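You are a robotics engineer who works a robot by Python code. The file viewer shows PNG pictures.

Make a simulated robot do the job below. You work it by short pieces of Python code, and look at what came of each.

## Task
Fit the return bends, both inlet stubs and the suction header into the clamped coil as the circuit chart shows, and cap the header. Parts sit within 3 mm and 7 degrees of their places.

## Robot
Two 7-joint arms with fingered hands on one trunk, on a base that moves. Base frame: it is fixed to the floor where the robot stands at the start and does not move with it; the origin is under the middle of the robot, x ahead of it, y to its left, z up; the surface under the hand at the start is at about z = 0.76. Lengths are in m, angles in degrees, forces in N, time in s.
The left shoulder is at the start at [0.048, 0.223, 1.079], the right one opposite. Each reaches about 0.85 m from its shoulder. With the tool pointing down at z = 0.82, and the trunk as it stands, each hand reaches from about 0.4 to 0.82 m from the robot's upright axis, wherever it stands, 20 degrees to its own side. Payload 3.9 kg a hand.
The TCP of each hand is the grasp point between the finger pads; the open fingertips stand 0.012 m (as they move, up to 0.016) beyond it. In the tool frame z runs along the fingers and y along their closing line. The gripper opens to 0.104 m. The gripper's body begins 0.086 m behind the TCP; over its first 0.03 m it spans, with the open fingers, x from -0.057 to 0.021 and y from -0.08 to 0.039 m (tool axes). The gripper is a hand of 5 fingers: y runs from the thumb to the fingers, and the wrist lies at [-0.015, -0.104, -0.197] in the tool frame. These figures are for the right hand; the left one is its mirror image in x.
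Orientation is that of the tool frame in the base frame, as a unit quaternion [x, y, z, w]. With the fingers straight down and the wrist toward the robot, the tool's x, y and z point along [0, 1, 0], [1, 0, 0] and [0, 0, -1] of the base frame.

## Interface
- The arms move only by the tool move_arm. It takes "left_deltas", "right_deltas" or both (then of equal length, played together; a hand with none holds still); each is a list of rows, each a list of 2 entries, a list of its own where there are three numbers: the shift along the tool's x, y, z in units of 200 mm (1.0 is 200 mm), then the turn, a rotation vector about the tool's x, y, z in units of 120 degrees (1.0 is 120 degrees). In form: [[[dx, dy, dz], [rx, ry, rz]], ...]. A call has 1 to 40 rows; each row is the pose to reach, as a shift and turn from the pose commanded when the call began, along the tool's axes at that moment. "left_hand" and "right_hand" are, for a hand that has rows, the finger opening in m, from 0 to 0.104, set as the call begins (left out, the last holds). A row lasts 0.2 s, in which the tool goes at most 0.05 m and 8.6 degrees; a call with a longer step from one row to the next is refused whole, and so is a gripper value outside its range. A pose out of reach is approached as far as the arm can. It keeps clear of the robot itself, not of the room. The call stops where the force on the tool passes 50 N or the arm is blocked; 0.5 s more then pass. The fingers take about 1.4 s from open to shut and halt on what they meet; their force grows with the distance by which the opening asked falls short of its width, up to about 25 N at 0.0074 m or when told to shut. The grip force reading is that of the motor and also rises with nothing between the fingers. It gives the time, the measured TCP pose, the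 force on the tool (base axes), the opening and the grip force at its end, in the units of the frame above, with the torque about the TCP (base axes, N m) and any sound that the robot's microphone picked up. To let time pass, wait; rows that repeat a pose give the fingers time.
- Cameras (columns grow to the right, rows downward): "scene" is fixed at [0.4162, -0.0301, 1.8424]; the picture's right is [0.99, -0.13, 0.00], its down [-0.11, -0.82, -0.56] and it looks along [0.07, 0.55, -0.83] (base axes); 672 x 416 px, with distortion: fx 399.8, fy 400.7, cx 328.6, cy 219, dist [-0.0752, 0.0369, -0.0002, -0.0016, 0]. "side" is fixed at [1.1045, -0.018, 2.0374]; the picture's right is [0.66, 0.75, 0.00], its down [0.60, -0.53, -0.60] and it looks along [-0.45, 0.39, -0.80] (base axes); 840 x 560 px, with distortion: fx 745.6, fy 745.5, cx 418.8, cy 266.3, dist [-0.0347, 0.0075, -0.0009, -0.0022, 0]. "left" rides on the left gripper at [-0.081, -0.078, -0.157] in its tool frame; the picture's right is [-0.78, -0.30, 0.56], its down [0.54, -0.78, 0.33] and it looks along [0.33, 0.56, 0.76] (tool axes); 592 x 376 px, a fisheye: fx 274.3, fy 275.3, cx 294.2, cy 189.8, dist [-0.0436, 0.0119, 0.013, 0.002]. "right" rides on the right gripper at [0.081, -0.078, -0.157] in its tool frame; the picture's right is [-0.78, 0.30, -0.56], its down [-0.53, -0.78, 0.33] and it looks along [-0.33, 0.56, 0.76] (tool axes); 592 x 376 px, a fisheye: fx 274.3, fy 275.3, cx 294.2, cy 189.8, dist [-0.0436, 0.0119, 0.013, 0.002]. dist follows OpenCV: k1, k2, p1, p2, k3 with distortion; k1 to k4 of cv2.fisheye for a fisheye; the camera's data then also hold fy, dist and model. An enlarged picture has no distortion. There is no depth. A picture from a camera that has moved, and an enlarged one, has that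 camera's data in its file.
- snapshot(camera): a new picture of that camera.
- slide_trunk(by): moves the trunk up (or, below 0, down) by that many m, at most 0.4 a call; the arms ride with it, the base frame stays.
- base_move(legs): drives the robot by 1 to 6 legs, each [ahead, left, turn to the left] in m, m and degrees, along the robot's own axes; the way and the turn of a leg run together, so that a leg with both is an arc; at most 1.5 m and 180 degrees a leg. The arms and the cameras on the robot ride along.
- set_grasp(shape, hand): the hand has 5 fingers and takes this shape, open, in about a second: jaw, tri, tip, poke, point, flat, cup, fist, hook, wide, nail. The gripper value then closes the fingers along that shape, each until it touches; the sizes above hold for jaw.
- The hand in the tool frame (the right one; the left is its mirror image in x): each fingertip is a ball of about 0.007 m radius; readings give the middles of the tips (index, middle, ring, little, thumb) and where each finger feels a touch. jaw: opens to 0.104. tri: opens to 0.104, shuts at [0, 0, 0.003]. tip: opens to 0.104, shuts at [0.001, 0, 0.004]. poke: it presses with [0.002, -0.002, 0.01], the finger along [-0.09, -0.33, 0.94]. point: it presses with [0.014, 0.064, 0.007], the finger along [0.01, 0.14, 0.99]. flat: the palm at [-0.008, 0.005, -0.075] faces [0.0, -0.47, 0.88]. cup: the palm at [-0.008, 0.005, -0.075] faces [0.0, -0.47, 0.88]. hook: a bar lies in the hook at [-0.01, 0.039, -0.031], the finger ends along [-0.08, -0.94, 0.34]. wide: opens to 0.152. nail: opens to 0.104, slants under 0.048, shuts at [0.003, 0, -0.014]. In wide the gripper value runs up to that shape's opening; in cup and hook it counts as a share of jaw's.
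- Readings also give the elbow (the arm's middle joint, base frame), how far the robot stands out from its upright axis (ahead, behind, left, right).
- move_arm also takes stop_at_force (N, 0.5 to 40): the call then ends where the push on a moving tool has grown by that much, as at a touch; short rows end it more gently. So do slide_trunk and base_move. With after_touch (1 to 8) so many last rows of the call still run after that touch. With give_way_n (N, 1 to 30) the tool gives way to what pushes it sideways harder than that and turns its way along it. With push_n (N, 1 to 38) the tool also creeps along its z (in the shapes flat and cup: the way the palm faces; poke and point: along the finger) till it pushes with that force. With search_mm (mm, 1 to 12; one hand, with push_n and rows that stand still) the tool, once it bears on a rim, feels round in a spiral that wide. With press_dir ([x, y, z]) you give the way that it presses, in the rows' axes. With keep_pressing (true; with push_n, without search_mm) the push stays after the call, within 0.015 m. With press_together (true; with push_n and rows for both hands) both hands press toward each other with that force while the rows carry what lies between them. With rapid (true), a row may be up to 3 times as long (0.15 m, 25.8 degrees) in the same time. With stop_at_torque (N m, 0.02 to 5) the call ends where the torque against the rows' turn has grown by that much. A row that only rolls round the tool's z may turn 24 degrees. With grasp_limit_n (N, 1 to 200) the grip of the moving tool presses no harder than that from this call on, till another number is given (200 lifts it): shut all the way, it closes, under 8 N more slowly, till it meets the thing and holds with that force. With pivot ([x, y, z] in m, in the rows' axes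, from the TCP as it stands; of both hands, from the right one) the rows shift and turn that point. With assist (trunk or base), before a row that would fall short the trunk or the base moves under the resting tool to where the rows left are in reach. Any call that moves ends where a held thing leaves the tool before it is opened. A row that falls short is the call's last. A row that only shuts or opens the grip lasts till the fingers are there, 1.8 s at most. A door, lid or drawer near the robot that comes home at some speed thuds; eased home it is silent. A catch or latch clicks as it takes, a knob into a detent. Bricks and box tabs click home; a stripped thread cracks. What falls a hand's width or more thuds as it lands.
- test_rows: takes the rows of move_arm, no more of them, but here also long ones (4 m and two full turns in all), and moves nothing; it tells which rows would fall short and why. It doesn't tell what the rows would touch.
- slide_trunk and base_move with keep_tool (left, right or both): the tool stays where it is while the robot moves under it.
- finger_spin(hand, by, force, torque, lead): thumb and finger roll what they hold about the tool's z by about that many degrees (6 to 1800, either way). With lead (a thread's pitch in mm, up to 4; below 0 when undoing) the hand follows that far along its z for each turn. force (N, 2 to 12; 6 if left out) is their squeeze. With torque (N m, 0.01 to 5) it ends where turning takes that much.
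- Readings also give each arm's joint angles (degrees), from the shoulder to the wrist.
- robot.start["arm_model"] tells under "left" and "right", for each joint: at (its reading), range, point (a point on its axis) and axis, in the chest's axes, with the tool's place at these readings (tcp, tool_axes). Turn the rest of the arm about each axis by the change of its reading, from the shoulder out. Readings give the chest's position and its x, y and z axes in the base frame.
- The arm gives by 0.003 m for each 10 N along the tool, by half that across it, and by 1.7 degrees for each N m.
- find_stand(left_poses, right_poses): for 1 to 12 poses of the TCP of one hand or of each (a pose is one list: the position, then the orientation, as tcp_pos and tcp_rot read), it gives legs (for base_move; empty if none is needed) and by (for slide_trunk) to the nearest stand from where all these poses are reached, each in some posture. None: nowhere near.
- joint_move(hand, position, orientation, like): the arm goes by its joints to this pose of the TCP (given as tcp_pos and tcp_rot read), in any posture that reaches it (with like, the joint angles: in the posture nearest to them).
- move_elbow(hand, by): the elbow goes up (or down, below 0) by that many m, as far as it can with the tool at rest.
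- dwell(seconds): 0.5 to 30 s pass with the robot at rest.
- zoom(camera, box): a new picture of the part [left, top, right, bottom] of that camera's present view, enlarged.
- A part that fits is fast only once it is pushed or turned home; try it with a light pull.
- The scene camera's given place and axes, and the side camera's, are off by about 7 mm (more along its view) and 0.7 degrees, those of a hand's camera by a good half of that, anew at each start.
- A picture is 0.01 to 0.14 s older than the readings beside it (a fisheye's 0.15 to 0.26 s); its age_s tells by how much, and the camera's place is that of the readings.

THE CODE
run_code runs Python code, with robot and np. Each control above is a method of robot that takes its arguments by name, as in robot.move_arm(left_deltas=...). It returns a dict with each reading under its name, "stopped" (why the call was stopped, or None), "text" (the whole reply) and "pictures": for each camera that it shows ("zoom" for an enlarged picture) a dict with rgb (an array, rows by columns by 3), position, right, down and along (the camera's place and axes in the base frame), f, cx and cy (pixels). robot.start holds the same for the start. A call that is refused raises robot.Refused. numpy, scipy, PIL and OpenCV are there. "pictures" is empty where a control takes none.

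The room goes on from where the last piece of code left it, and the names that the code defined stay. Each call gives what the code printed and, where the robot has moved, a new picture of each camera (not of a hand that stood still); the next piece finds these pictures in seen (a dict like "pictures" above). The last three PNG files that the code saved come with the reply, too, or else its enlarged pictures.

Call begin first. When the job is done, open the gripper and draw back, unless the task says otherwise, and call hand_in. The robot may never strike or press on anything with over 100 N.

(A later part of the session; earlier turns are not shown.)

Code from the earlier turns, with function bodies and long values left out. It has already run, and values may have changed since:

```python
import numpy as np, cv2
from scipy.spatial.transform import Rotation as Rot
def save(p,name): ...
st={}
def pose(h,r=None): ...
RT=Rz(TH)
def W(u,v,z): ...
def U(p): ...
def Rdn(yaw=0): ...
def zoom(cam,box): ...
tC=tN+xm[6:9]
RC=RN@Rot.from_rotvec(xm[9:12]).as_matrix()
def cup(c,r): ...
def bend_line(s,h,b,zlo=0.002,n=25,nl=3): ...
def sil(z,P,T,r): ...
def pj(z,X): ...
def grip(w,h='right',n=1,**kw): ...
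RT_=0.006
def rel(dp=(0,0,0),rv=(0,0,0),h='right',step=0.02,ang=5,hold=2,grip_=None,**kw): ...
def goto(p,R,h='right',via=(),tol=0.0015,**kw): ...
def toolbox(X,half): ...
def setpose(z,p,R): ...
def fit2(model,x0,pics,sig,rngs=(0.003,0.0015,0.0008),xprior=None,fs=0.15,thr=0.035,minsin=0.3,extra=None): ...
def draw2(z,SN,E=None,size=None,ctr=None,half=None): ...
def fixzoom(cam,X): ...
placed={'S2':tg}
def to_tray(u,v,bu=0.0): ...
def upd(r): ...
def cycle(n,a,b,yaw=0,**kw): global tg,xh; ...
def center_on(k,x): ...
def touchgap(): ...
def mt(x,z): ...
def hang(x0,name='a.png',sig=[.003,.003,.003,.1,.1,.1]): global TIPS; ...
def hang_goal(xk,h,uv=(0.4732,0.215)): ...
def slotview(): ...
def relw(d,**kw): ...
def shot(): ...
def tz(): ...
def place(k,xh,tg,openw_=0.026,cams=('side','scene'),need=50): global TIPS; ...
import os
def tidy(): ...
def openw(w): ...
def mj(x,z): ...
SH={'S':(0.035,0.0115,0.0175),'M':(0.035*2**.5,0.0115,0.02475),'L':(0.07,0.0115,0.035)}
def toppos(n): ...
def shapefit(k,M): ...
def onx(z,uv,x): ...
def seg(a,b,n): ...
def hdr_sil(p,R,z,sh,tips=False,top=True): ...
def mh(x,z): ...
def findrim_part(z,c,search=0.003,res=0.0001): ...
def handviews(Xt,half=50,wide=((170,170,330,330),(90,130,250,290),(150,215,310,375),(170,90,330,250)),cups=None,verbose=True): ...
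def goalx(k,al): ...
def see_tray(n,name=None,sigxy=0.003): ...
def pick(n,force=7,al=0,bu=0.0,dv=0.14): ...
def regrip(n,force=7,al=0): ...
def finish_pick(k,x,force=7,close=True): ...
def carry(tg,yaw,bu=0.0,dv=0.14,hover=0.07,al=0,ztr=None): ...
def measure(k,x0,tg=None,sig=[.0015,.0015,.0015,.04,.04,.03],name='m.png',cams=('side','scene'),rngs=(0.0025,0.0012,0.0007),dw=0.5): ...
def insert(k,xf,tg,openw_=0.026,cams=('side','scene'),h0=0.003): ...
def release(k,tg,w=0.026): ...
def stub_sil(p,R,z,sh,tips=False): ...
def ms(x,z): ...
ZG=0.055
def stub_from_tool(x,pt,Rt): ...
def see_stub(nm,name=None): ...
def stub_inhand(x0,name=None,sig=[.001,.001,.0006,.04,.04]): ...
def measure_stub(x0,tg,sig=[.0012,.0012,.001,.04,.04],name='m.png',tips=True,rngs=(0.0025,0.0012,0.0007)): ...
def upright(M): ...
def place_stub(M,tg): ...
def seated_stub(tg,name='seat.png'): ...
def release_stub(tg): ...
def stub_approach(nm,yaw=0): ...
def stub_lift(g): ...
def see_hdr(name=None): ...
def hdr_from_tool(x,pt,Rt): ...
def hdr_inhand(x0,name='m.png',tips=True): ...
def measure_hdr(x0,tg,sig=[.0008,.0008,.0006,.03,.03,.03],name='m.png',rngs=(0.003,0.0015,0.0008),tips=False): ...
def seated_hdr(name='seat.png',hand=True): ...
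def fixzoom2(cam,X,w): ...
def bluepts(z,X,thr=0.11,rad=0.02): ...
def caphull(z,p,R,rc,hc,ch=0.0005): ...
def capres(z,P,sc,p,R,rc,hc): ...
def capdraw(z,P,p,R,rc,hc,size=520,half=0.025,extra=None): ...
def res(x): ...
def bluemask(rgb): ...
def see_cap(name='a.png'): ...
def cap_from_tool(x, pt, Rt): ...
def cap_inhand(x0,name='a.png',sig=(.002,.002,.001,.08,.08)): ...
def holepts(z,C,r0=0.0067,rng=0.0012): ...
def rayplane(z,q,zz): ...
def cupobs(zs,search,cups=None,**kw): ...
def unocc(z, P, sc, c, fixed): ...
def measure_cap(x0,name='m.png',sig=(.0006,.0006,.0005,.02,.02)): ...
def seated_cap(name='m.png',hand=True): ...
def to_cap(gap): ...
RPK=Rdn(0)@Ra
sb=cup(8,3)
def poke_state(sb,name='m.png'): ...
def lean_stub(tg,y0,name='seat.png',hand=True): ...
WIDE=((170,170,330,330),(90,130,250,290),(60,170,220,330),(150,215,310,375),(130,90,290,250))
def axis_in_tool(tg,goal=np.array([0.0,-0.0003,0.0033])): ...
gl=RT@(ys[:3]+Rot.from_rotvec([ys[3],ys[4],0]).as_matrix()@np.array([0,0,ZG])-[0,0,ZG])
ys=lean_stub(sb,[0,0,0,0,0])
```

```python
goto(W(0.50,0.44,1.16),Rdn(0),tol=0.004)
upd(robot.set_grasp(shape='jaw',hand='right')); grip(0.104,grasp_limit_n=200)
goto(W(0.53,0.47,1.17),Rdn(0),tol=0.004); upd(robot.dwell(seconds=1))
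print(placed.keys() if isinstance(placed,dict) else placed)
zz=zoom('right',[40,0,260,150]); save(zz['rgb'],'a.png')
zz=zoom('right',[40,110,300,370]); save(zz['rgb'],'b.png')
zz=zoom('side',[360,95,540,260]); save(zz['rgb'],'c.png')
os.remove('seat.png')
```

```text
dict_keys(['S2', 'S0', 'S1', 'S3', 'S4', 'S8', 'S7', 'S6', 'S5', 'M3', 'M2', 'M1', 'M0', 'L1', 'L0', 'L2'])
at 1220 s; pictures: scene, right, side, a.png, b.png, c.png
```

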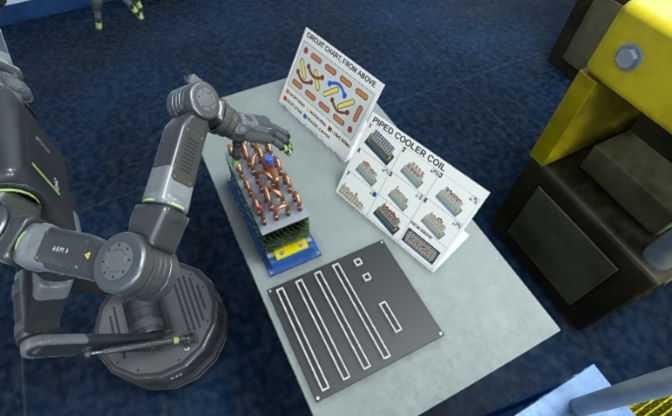

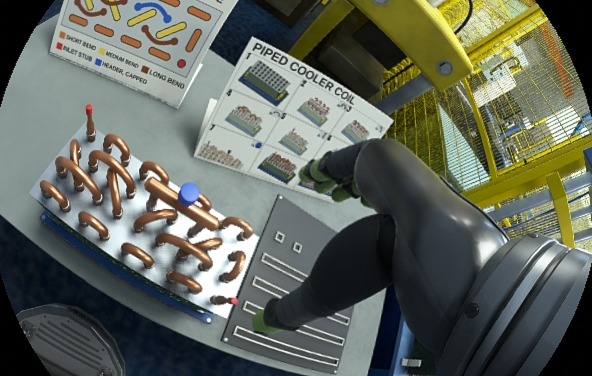

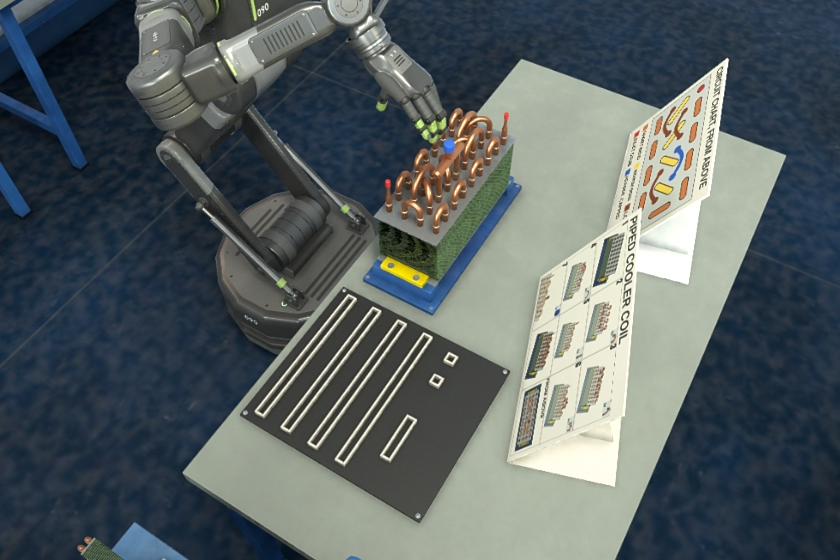

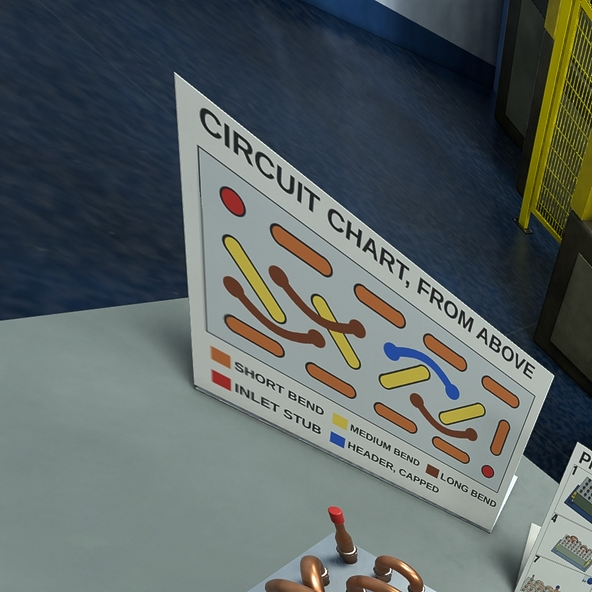

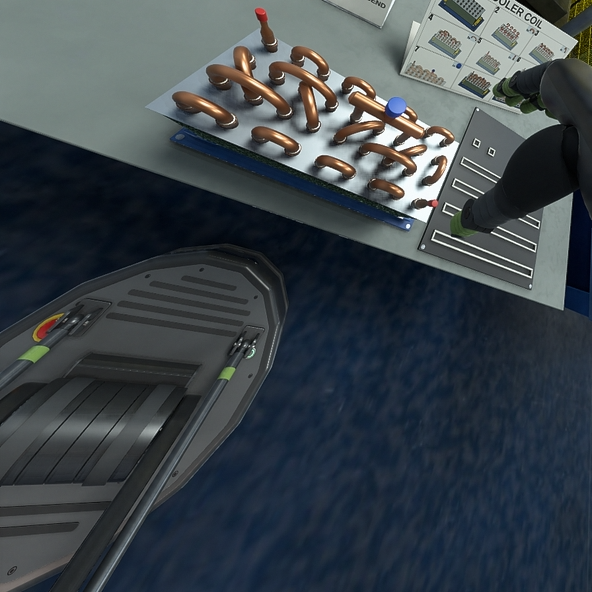

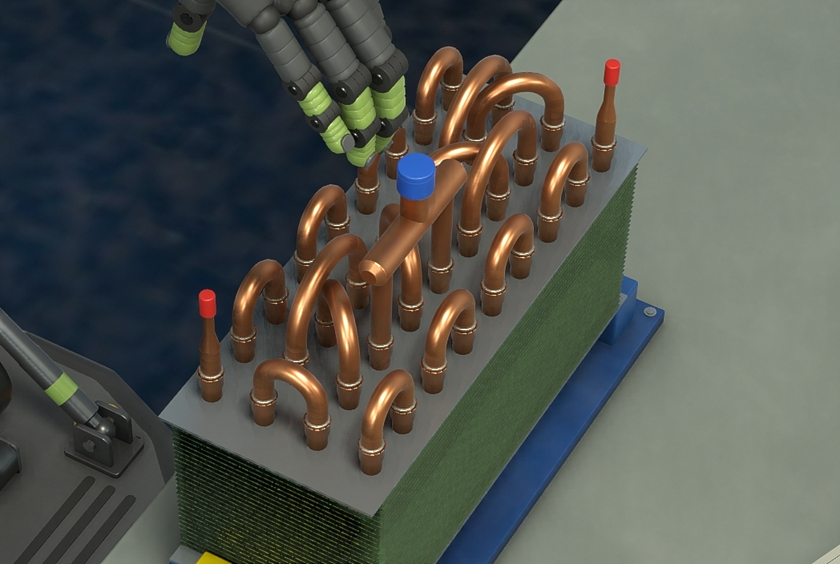

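```python
views={k:[] for k in placed}
for uvz in [(0.55,0.42,1.16),(0.58,0.55,1.16),(0.55,0.66,1.16)]:
    goto(W(*uvz),Rdn(0),tol=0.004); upd(robot.dwell(seconds=1))
    zr,pt,Rt=handviews(np.array([0,0,0.15]),half=50,wide=WIDE)
    for k,tg in placed.items():
        s_,h_,b_=SH[k[0]]; X=Rt.T@(tg[0]+[0,0,(h_+b_)/2]-pt); bx=toolbox(X,{'S':30,'M':34,'L':42}[k[0]])
        cx_,cy_=(bx[0]+bx[2])/2,(bx[1]+bx[3])/2
        if 70<cx_<285 and 60<cy_<335: views[k].append(setpose(zoom('right',bx),pt+Rt@tC,Rt@RC))
goto(W(0.40,0.62,1.22),Rdn(0),tol=0.01); upd(robot.dwell(seconds=1))
ims=[]; final={}
for k,tg in placed.items():
    s_,h_,b_=SH[k[0]]; pics=views[k]+[fixzoom(c,tg[0]+[0,0,0.015]) for c in('side','scene')]
    def m(x,z):
        P,T=bend_line(s_,h_,b_,zlo=0.004,n=31,nl=5); Rp=tg[1]@Rot.from_rotvec(x[3:6]).as_matrix()
        return sil(z,tg[0]+tg[1]@x[:3]+P@Rp.T,T@Rp.T,RT_)
    x,info=fit2(m,np.zeros(6),pics,[.001,.001,.003,.06,.06,.03],rngs=(0.0025,0.0012,0.0007)); final[k]=x
    print(k,np.round(U(tg[0])[:2],3),'off',np.round(x[:3]*1000,1),'rot',np.round(np.degrees(x[3:]),1),info['inl'],round(info['med'],2))
    z=pics[-2]; ims.append(draw2(z,m(np.zeros(6),z),None,330,tg[0]+[0,0,(h_+b_)/3],s_/2+0.02))
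save(np.vstack([np.hstack(ims[i:i+4]) for i in range(0,16,4)]),'a.png')
for f in('b.png','c.png'): os.remove(f)
for c in[(0,0),(8,3)]: seated_stub(cup(*c),name=None)
y,_=seated_hdr(name=None,hand=False); yc=seated_cap(name=None,hand=False)
```

```text
pnp n 0 43 res 0.063 0.32 tcp-reading [ 0.5 -0.6 -2.6] [ 0.11  0.03 -0.05]
pnp n 0 52 res 0.063 0.28 tcp-reading [ 0.7  0.2 -1.3] [-0.06 -0.   -0.04]
pnp n 0 53 res 0.071 0.3 tcp-reading [-1.3 -0.1 -2.2] [-0.1  -0.04  0.05]
S2 [0.602 0.456] off [-0.4 -0.1 -0.5] rot [-0.5  1.1  0.3] [58, 53, 34, 17] 0.14
S0 [0.602 0.526] off [-0.7 -0.2 -0.3] rot [-0.9  5.8  1. ] [48, 43, 45, 17] 0.14
S1 [0.602 0.596] off [-0.4 -0.1 -0.4] rot [-0.6  3.5  0.3] [53, 41, 57, 43, 13] 0.13
S3 [0.602 0.666] off [-0.6 -0.1 -0.7] rot [-0.8  1.6  0.1] [52, 45, 59, 37, 13] 0.13
S4 [0.497 0.491] off [-0.4 -0.2  0.1] rot [-0.9  1.5  0.1] [41, 52, 33] 0.1
S8 [0.497 0.561] off [-0.6  0.2  0.1] rot [-0.   4.6  0.4] [38, 34, 15, 54, 29] 0.11
S7 [0.497 0.631] off [ 0.2  0.2 -0.1] rot [0.2 0.4 1.1] [31, 34, 53, 27] 0.1
S6 [0.497 0.701] off [-0.4 -0.2 -0.2] rot [-0.3  3.1  0.2] [32, 41, 53, 23] 0.14
S5 [0.55  0.438] off [0.3 0.  0.6] rot [-0.1 -0.   0.1] [35, 6, 66, 42] 0.15
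M3 [0.55  0.491] off [ 0.5 -0.4  1.2] rot [-0.6 -1.7  0. ] [2, 23, 27, 36] 0.17
M2 [0.55  0.561] off [ 0.9 -0.1  1.2] rot [-0.2 -6.2  0.3] [20, 38, 24, 21, 31] 0.16
M1 [0.55  0.631] off [ 0.3 -0.3 -0.3] rot [-0.7 -2.4 -0.6] [38, 35, 43, 10, 33] 0.12
M0 [0.55  0.701] off [ 0.3 -0.1 -0.2] rot [-0.3  0.2 -0. ] [26, 24, 51, 27] 0.15
L1 [0.532 0.508] off [-0.3 -0.4 -0.2] rot [-0.8  3.7  0.1] [31, 26, 47, 18] 0.13
L0 [0.532 0.683] off [ 0.7  0.2 -0.5] rot [-0.1 -0.5 -0.1] [32, 38, 31, 13] 0.07
L2 [0.567 0.648] off [ 0.2 -0.3 -0.7] rot [-0.5  0.7 -0.3] [47, 36, 46, 36, 7] 0.14
stub seated: off [ 0.1 -0.   0.8] tilt [0.5 0.2] [53, 53] [53, 48]
stub seated: off [-0.1  0.6  0.3] tilt [0.3 0.2] [52, 33] [51, 29]
hdr seated: off uvz [-0.1  0.1 -0.1] rot uvz [0.  0.4 0.3] [45, 22] [34, 20] 0.08
cap mouth - nozzle top uvz [  0.7  -0.7 -11.8] tilt [1.5 0. ] inl 319 398
at 1231 s; pictures: scene, right, side, a.png
```

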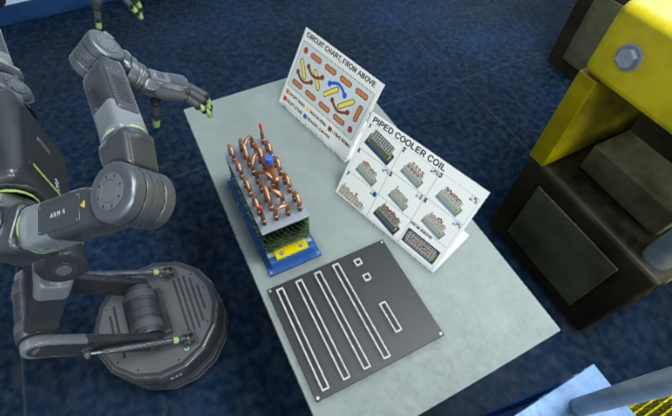

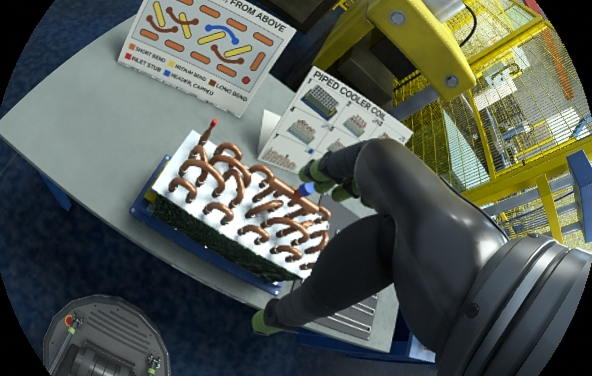

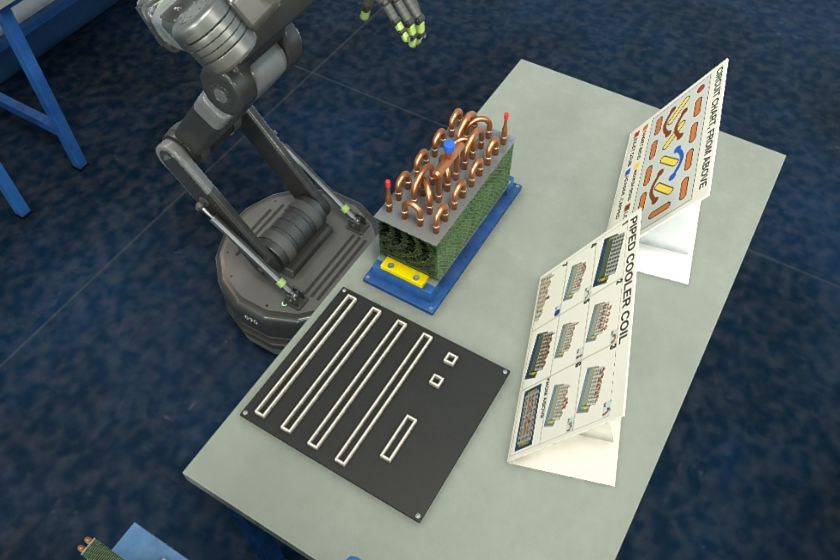

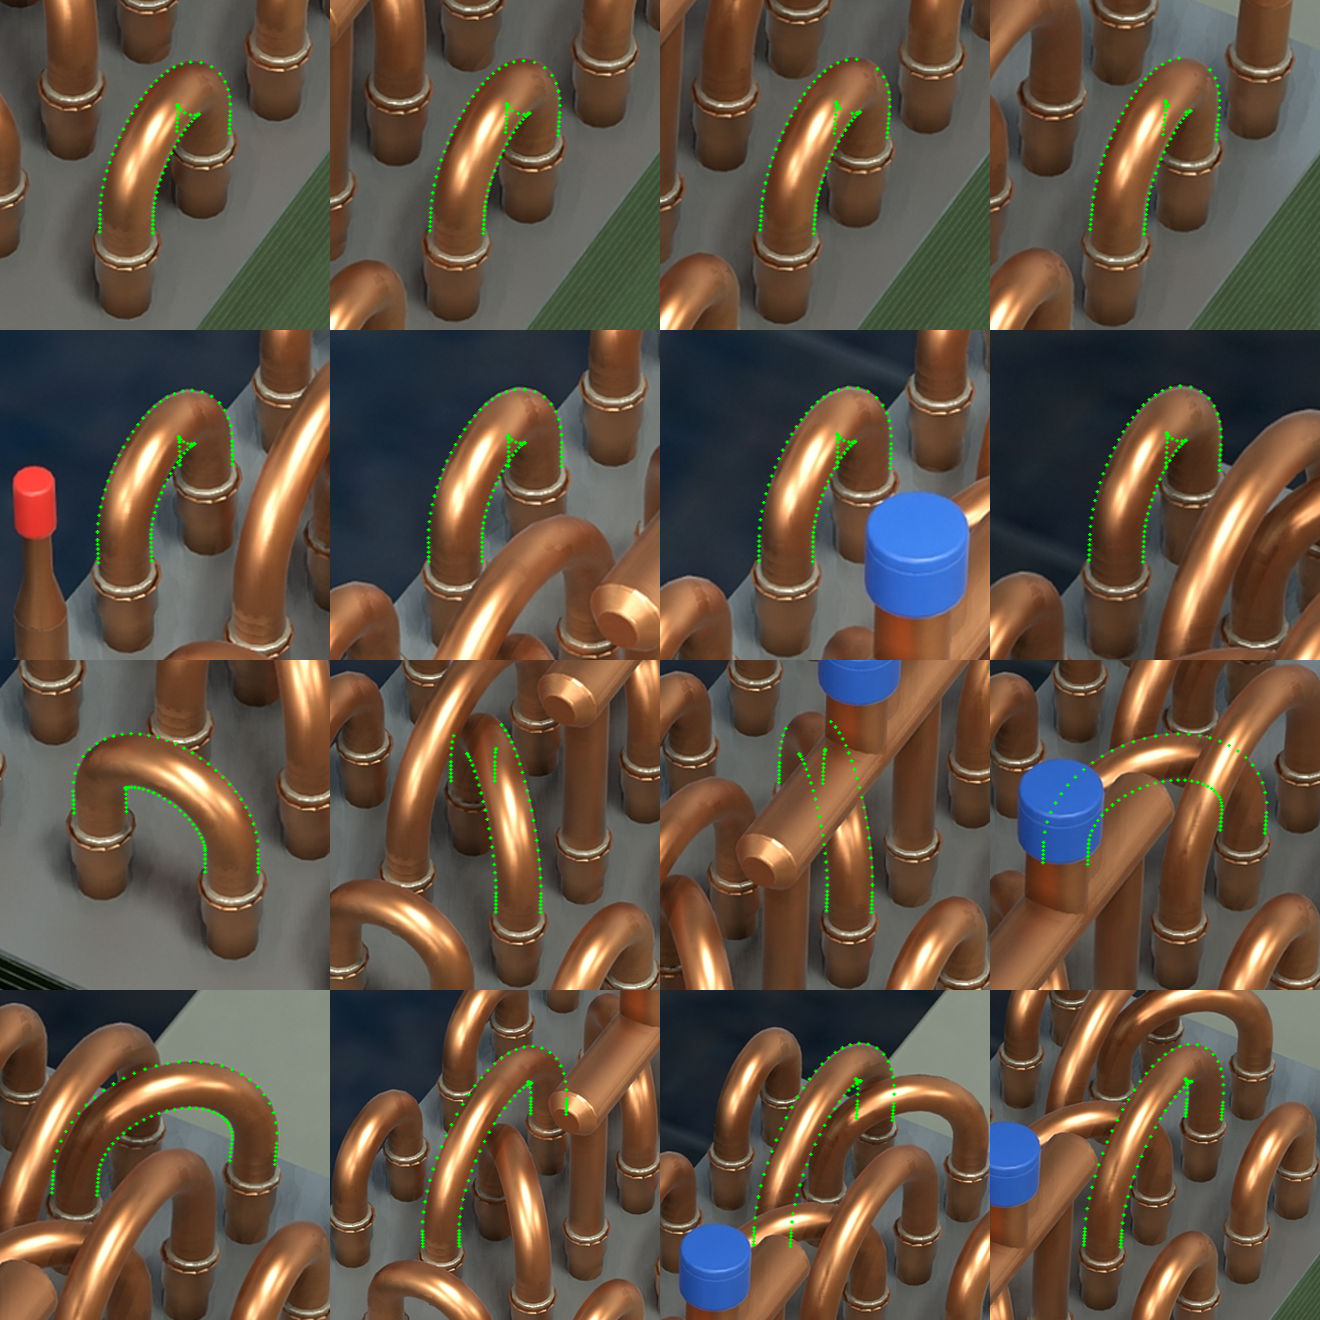

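```python
goto(W(0.47,0.52,1.13),RPK,via=[(W(0.43,0.55,1.2),Rdn(0))],tol=0.006); upd(robot.dwell(seconds=1))
zr,pt,Rt=handviews(np.array([0,0,0.1]),half=50,wide=WIDE)
def crop(z,X,half=0.016,size=170):
    c=pj(z,X[None])[0]; sc=z['f']/np.linalg.norm(X-z['position']); up=pj(z,(X+[0,0,0.01])[None])[0]-c
    an=np.degrees(np.arctan2(up[0],-up[1])); A=cv2.getRotationMatrix2D((float(c[0]),float(c[1])),an,size/(2*half*sc)); A[:,2]+=size/2-c
    return cv2.warpAffine(z['rgb'],A,(size,size),flags=cv2.INTER_CUBIC)
rowsH=[];rowsS=[]
for r_ in range(4):
    a=[];b=[]
    for c in range(9):
        X=cup(c,r_)
        z=setpose(zoom('right',toolbox(Rt.T@(X-pt),24)),pt+Rt@tC,Rt@RC); a.append(crop(z,X))
        b.append(crop(fixzoom('side',X),X))
    rowsH.append(np.hstack(a)); rowsS.append(np.hstack(b))
save(np.vstack(rowsH),'a.png'); save(np.vstack(rowsS),'b.png')
```

```text
pnp n 0 55 res 0.077 0.26 tcp-reading [ 0.6 -0.7 -0.6] [0.06 0.09 0.04]
at 1235 s; pictures: scene, right, side, a.png, b.png
```

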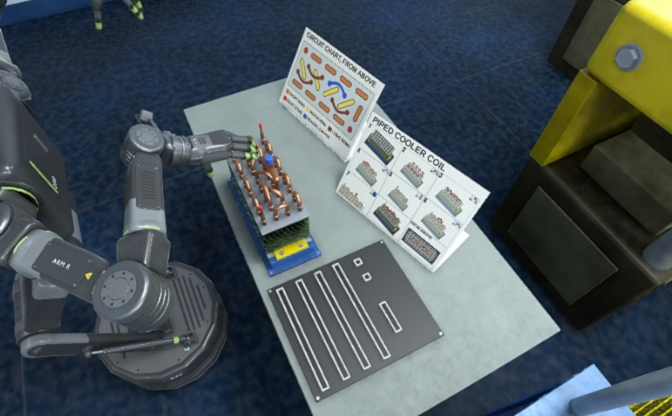

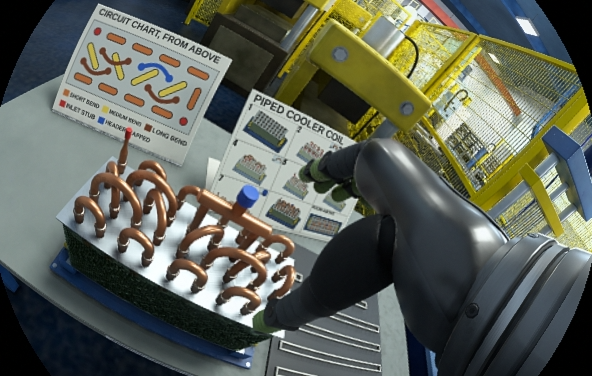

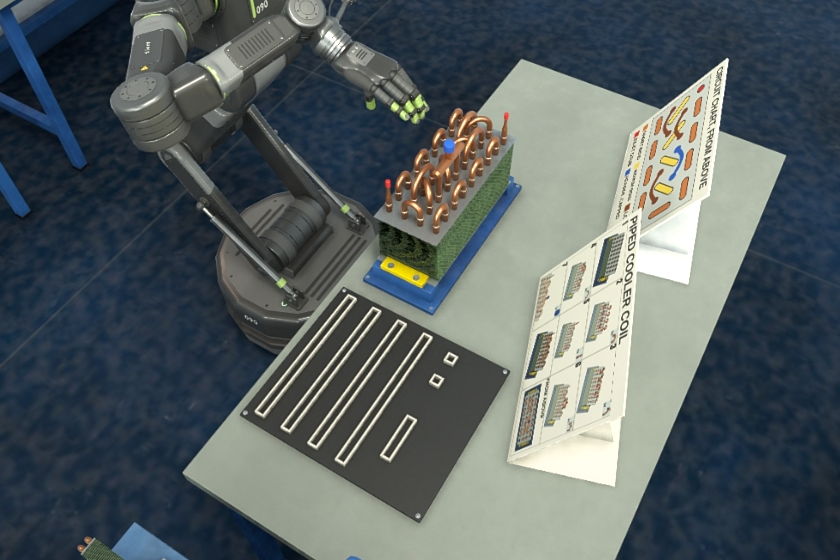

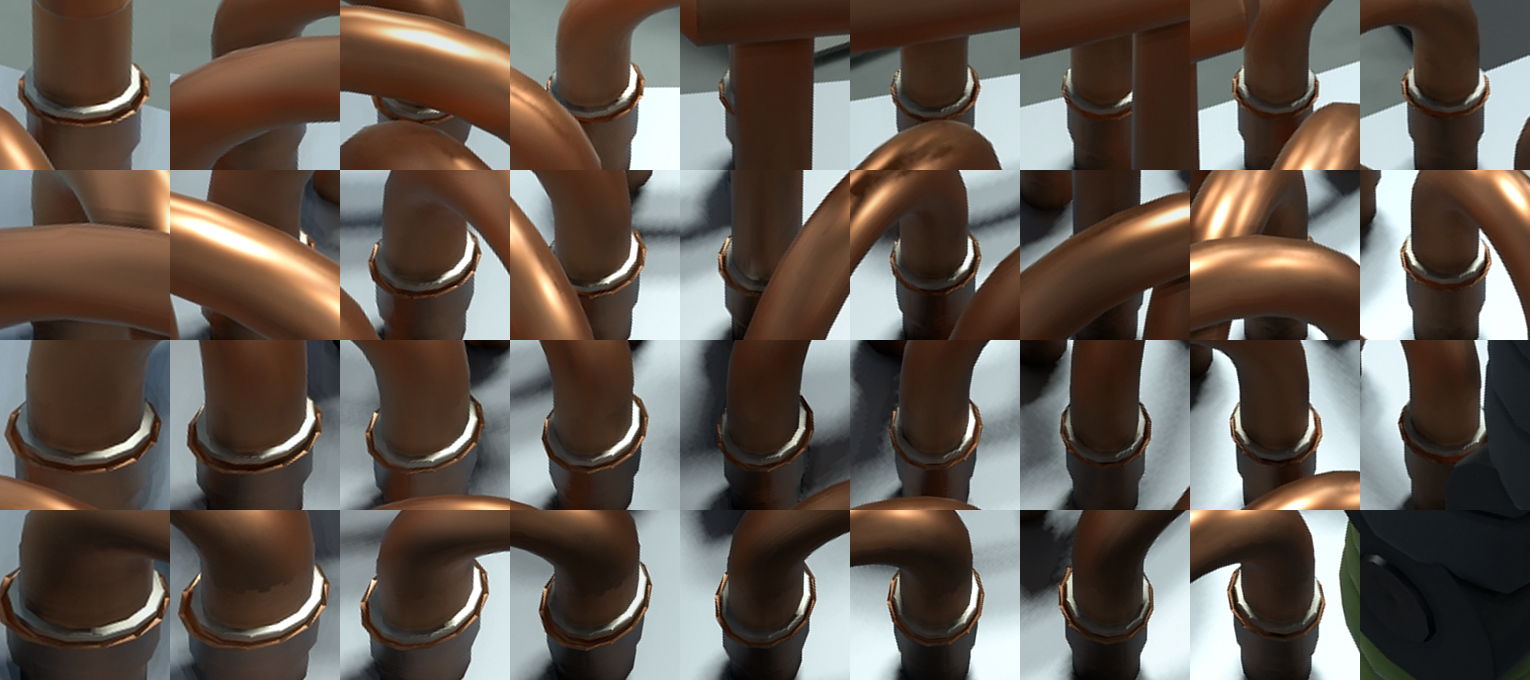

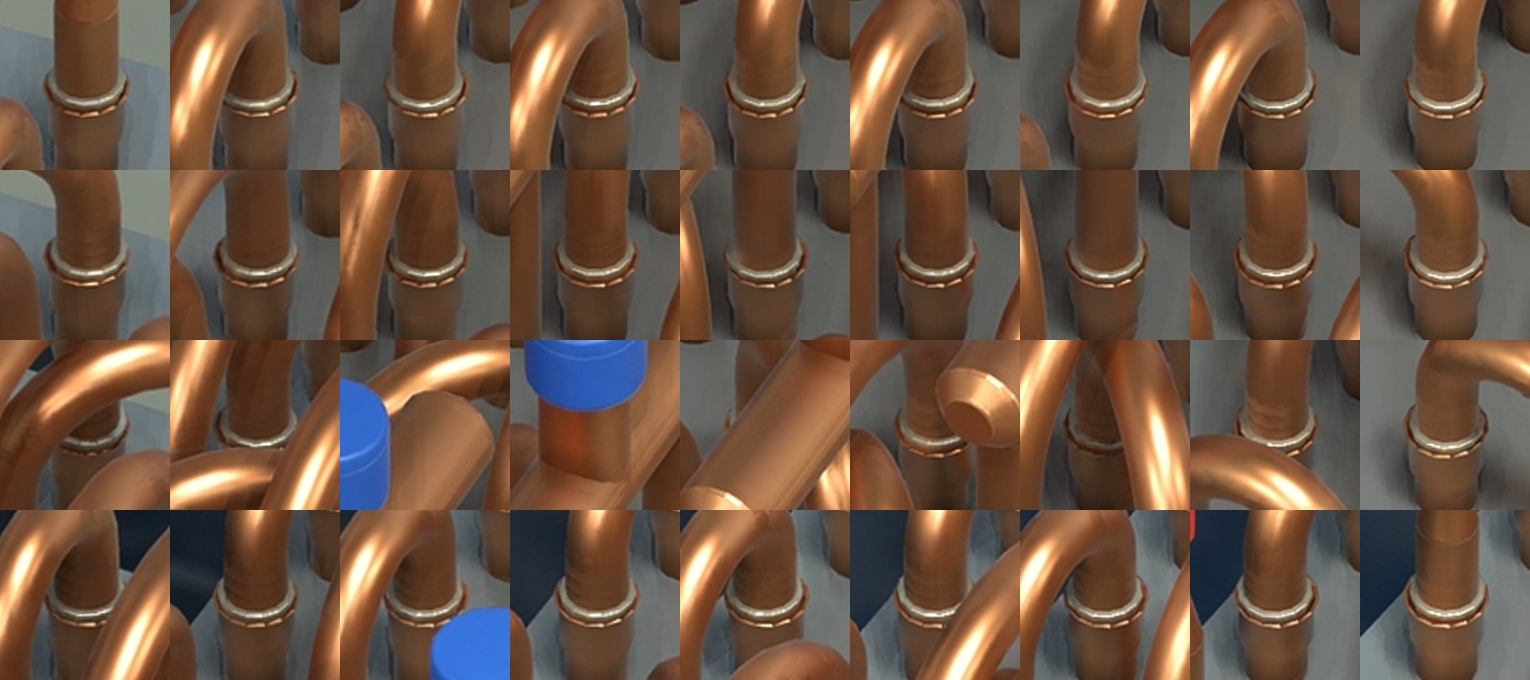

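```python
goto(W(0.38,0.46,1.22),Rdn(0),via=[(W(0.44,0.51,1.19),RPK)],tol=0.01)
upd(robot.dwell(seconds=5))
print(st['right_gripper_width'],st['left_gripper_width'],st['right_touch'],st['left_touch'],U(pose('right')[0]),U(pose('left')[0]))
for c in[(0,0),(8,3)]: seated_stub(cup(*c),name=None)
y,_=seated_hdr(name=None,hand=False); yc=seated_cap(name=None,hand=False)
os.remove('b.png'); save(zoom('side',[360,95,540,260])['rgb'],'a.png')
```

```text
0.0988 0.1038 [None, None, None, None, None] [None, None, None, None, None] [0.3779 0.4608 1.2182] [0.34   1.0824 1.2299]
stub seated: off [ 0.1 -0.1  0.7] tilt [0.5 0.2] [53, 53] [53, 48]
stub seated: off [-0.1  0.6  0.3] tilt [0.3 0.2] [52, 33] [51, 30]
hdr seated: off uvz [-0.1  0.1 -0.1] rot uvz [-0.   0.4  0.3] [43, 22] [34, 20] 0.08
cap mouth - nozzle top uvz [  0.7  -0.8 -11.8] tilt [1.6 0. ] inl 325 398
at 1242 s; pictures: scene, right, side, a.png
```

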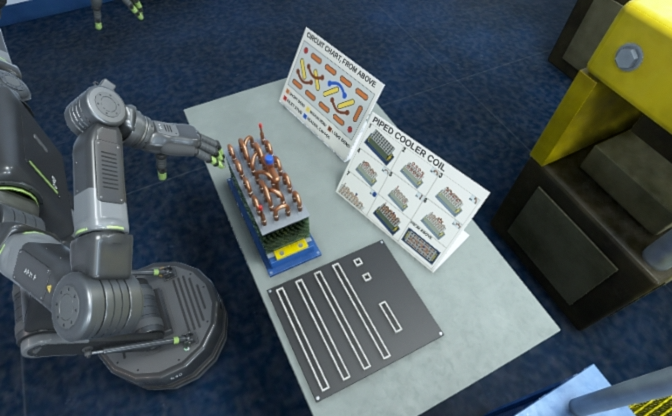

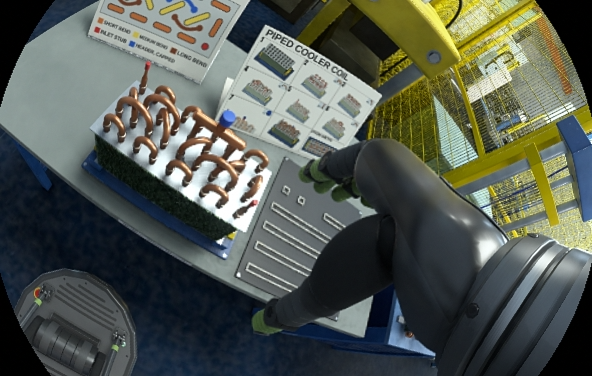

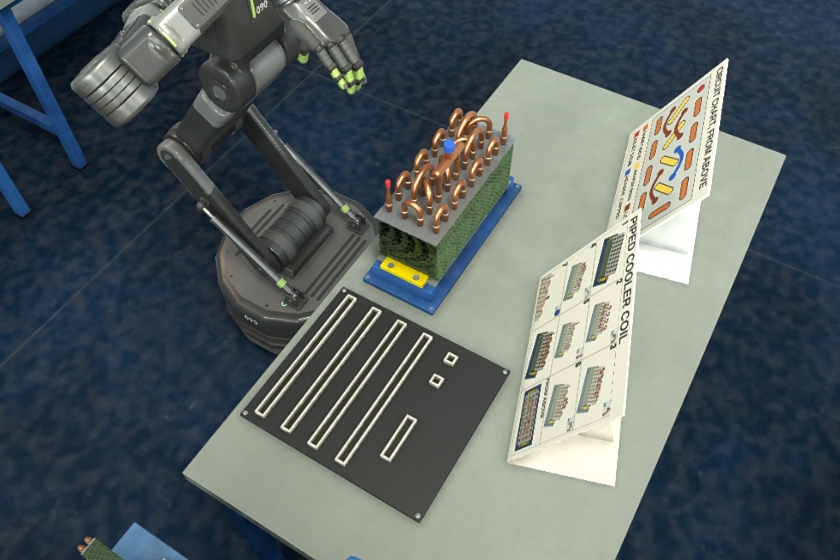

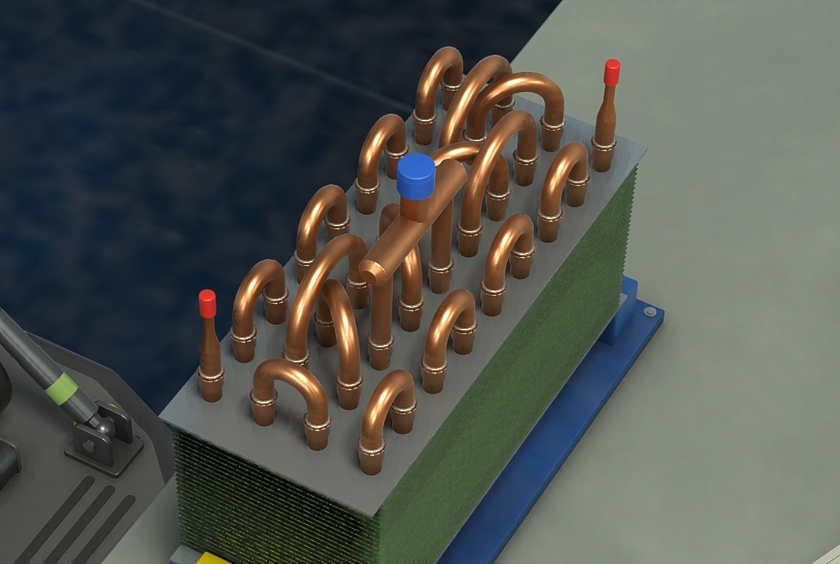

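Request:
hand_in()

```text
Handed in.
```

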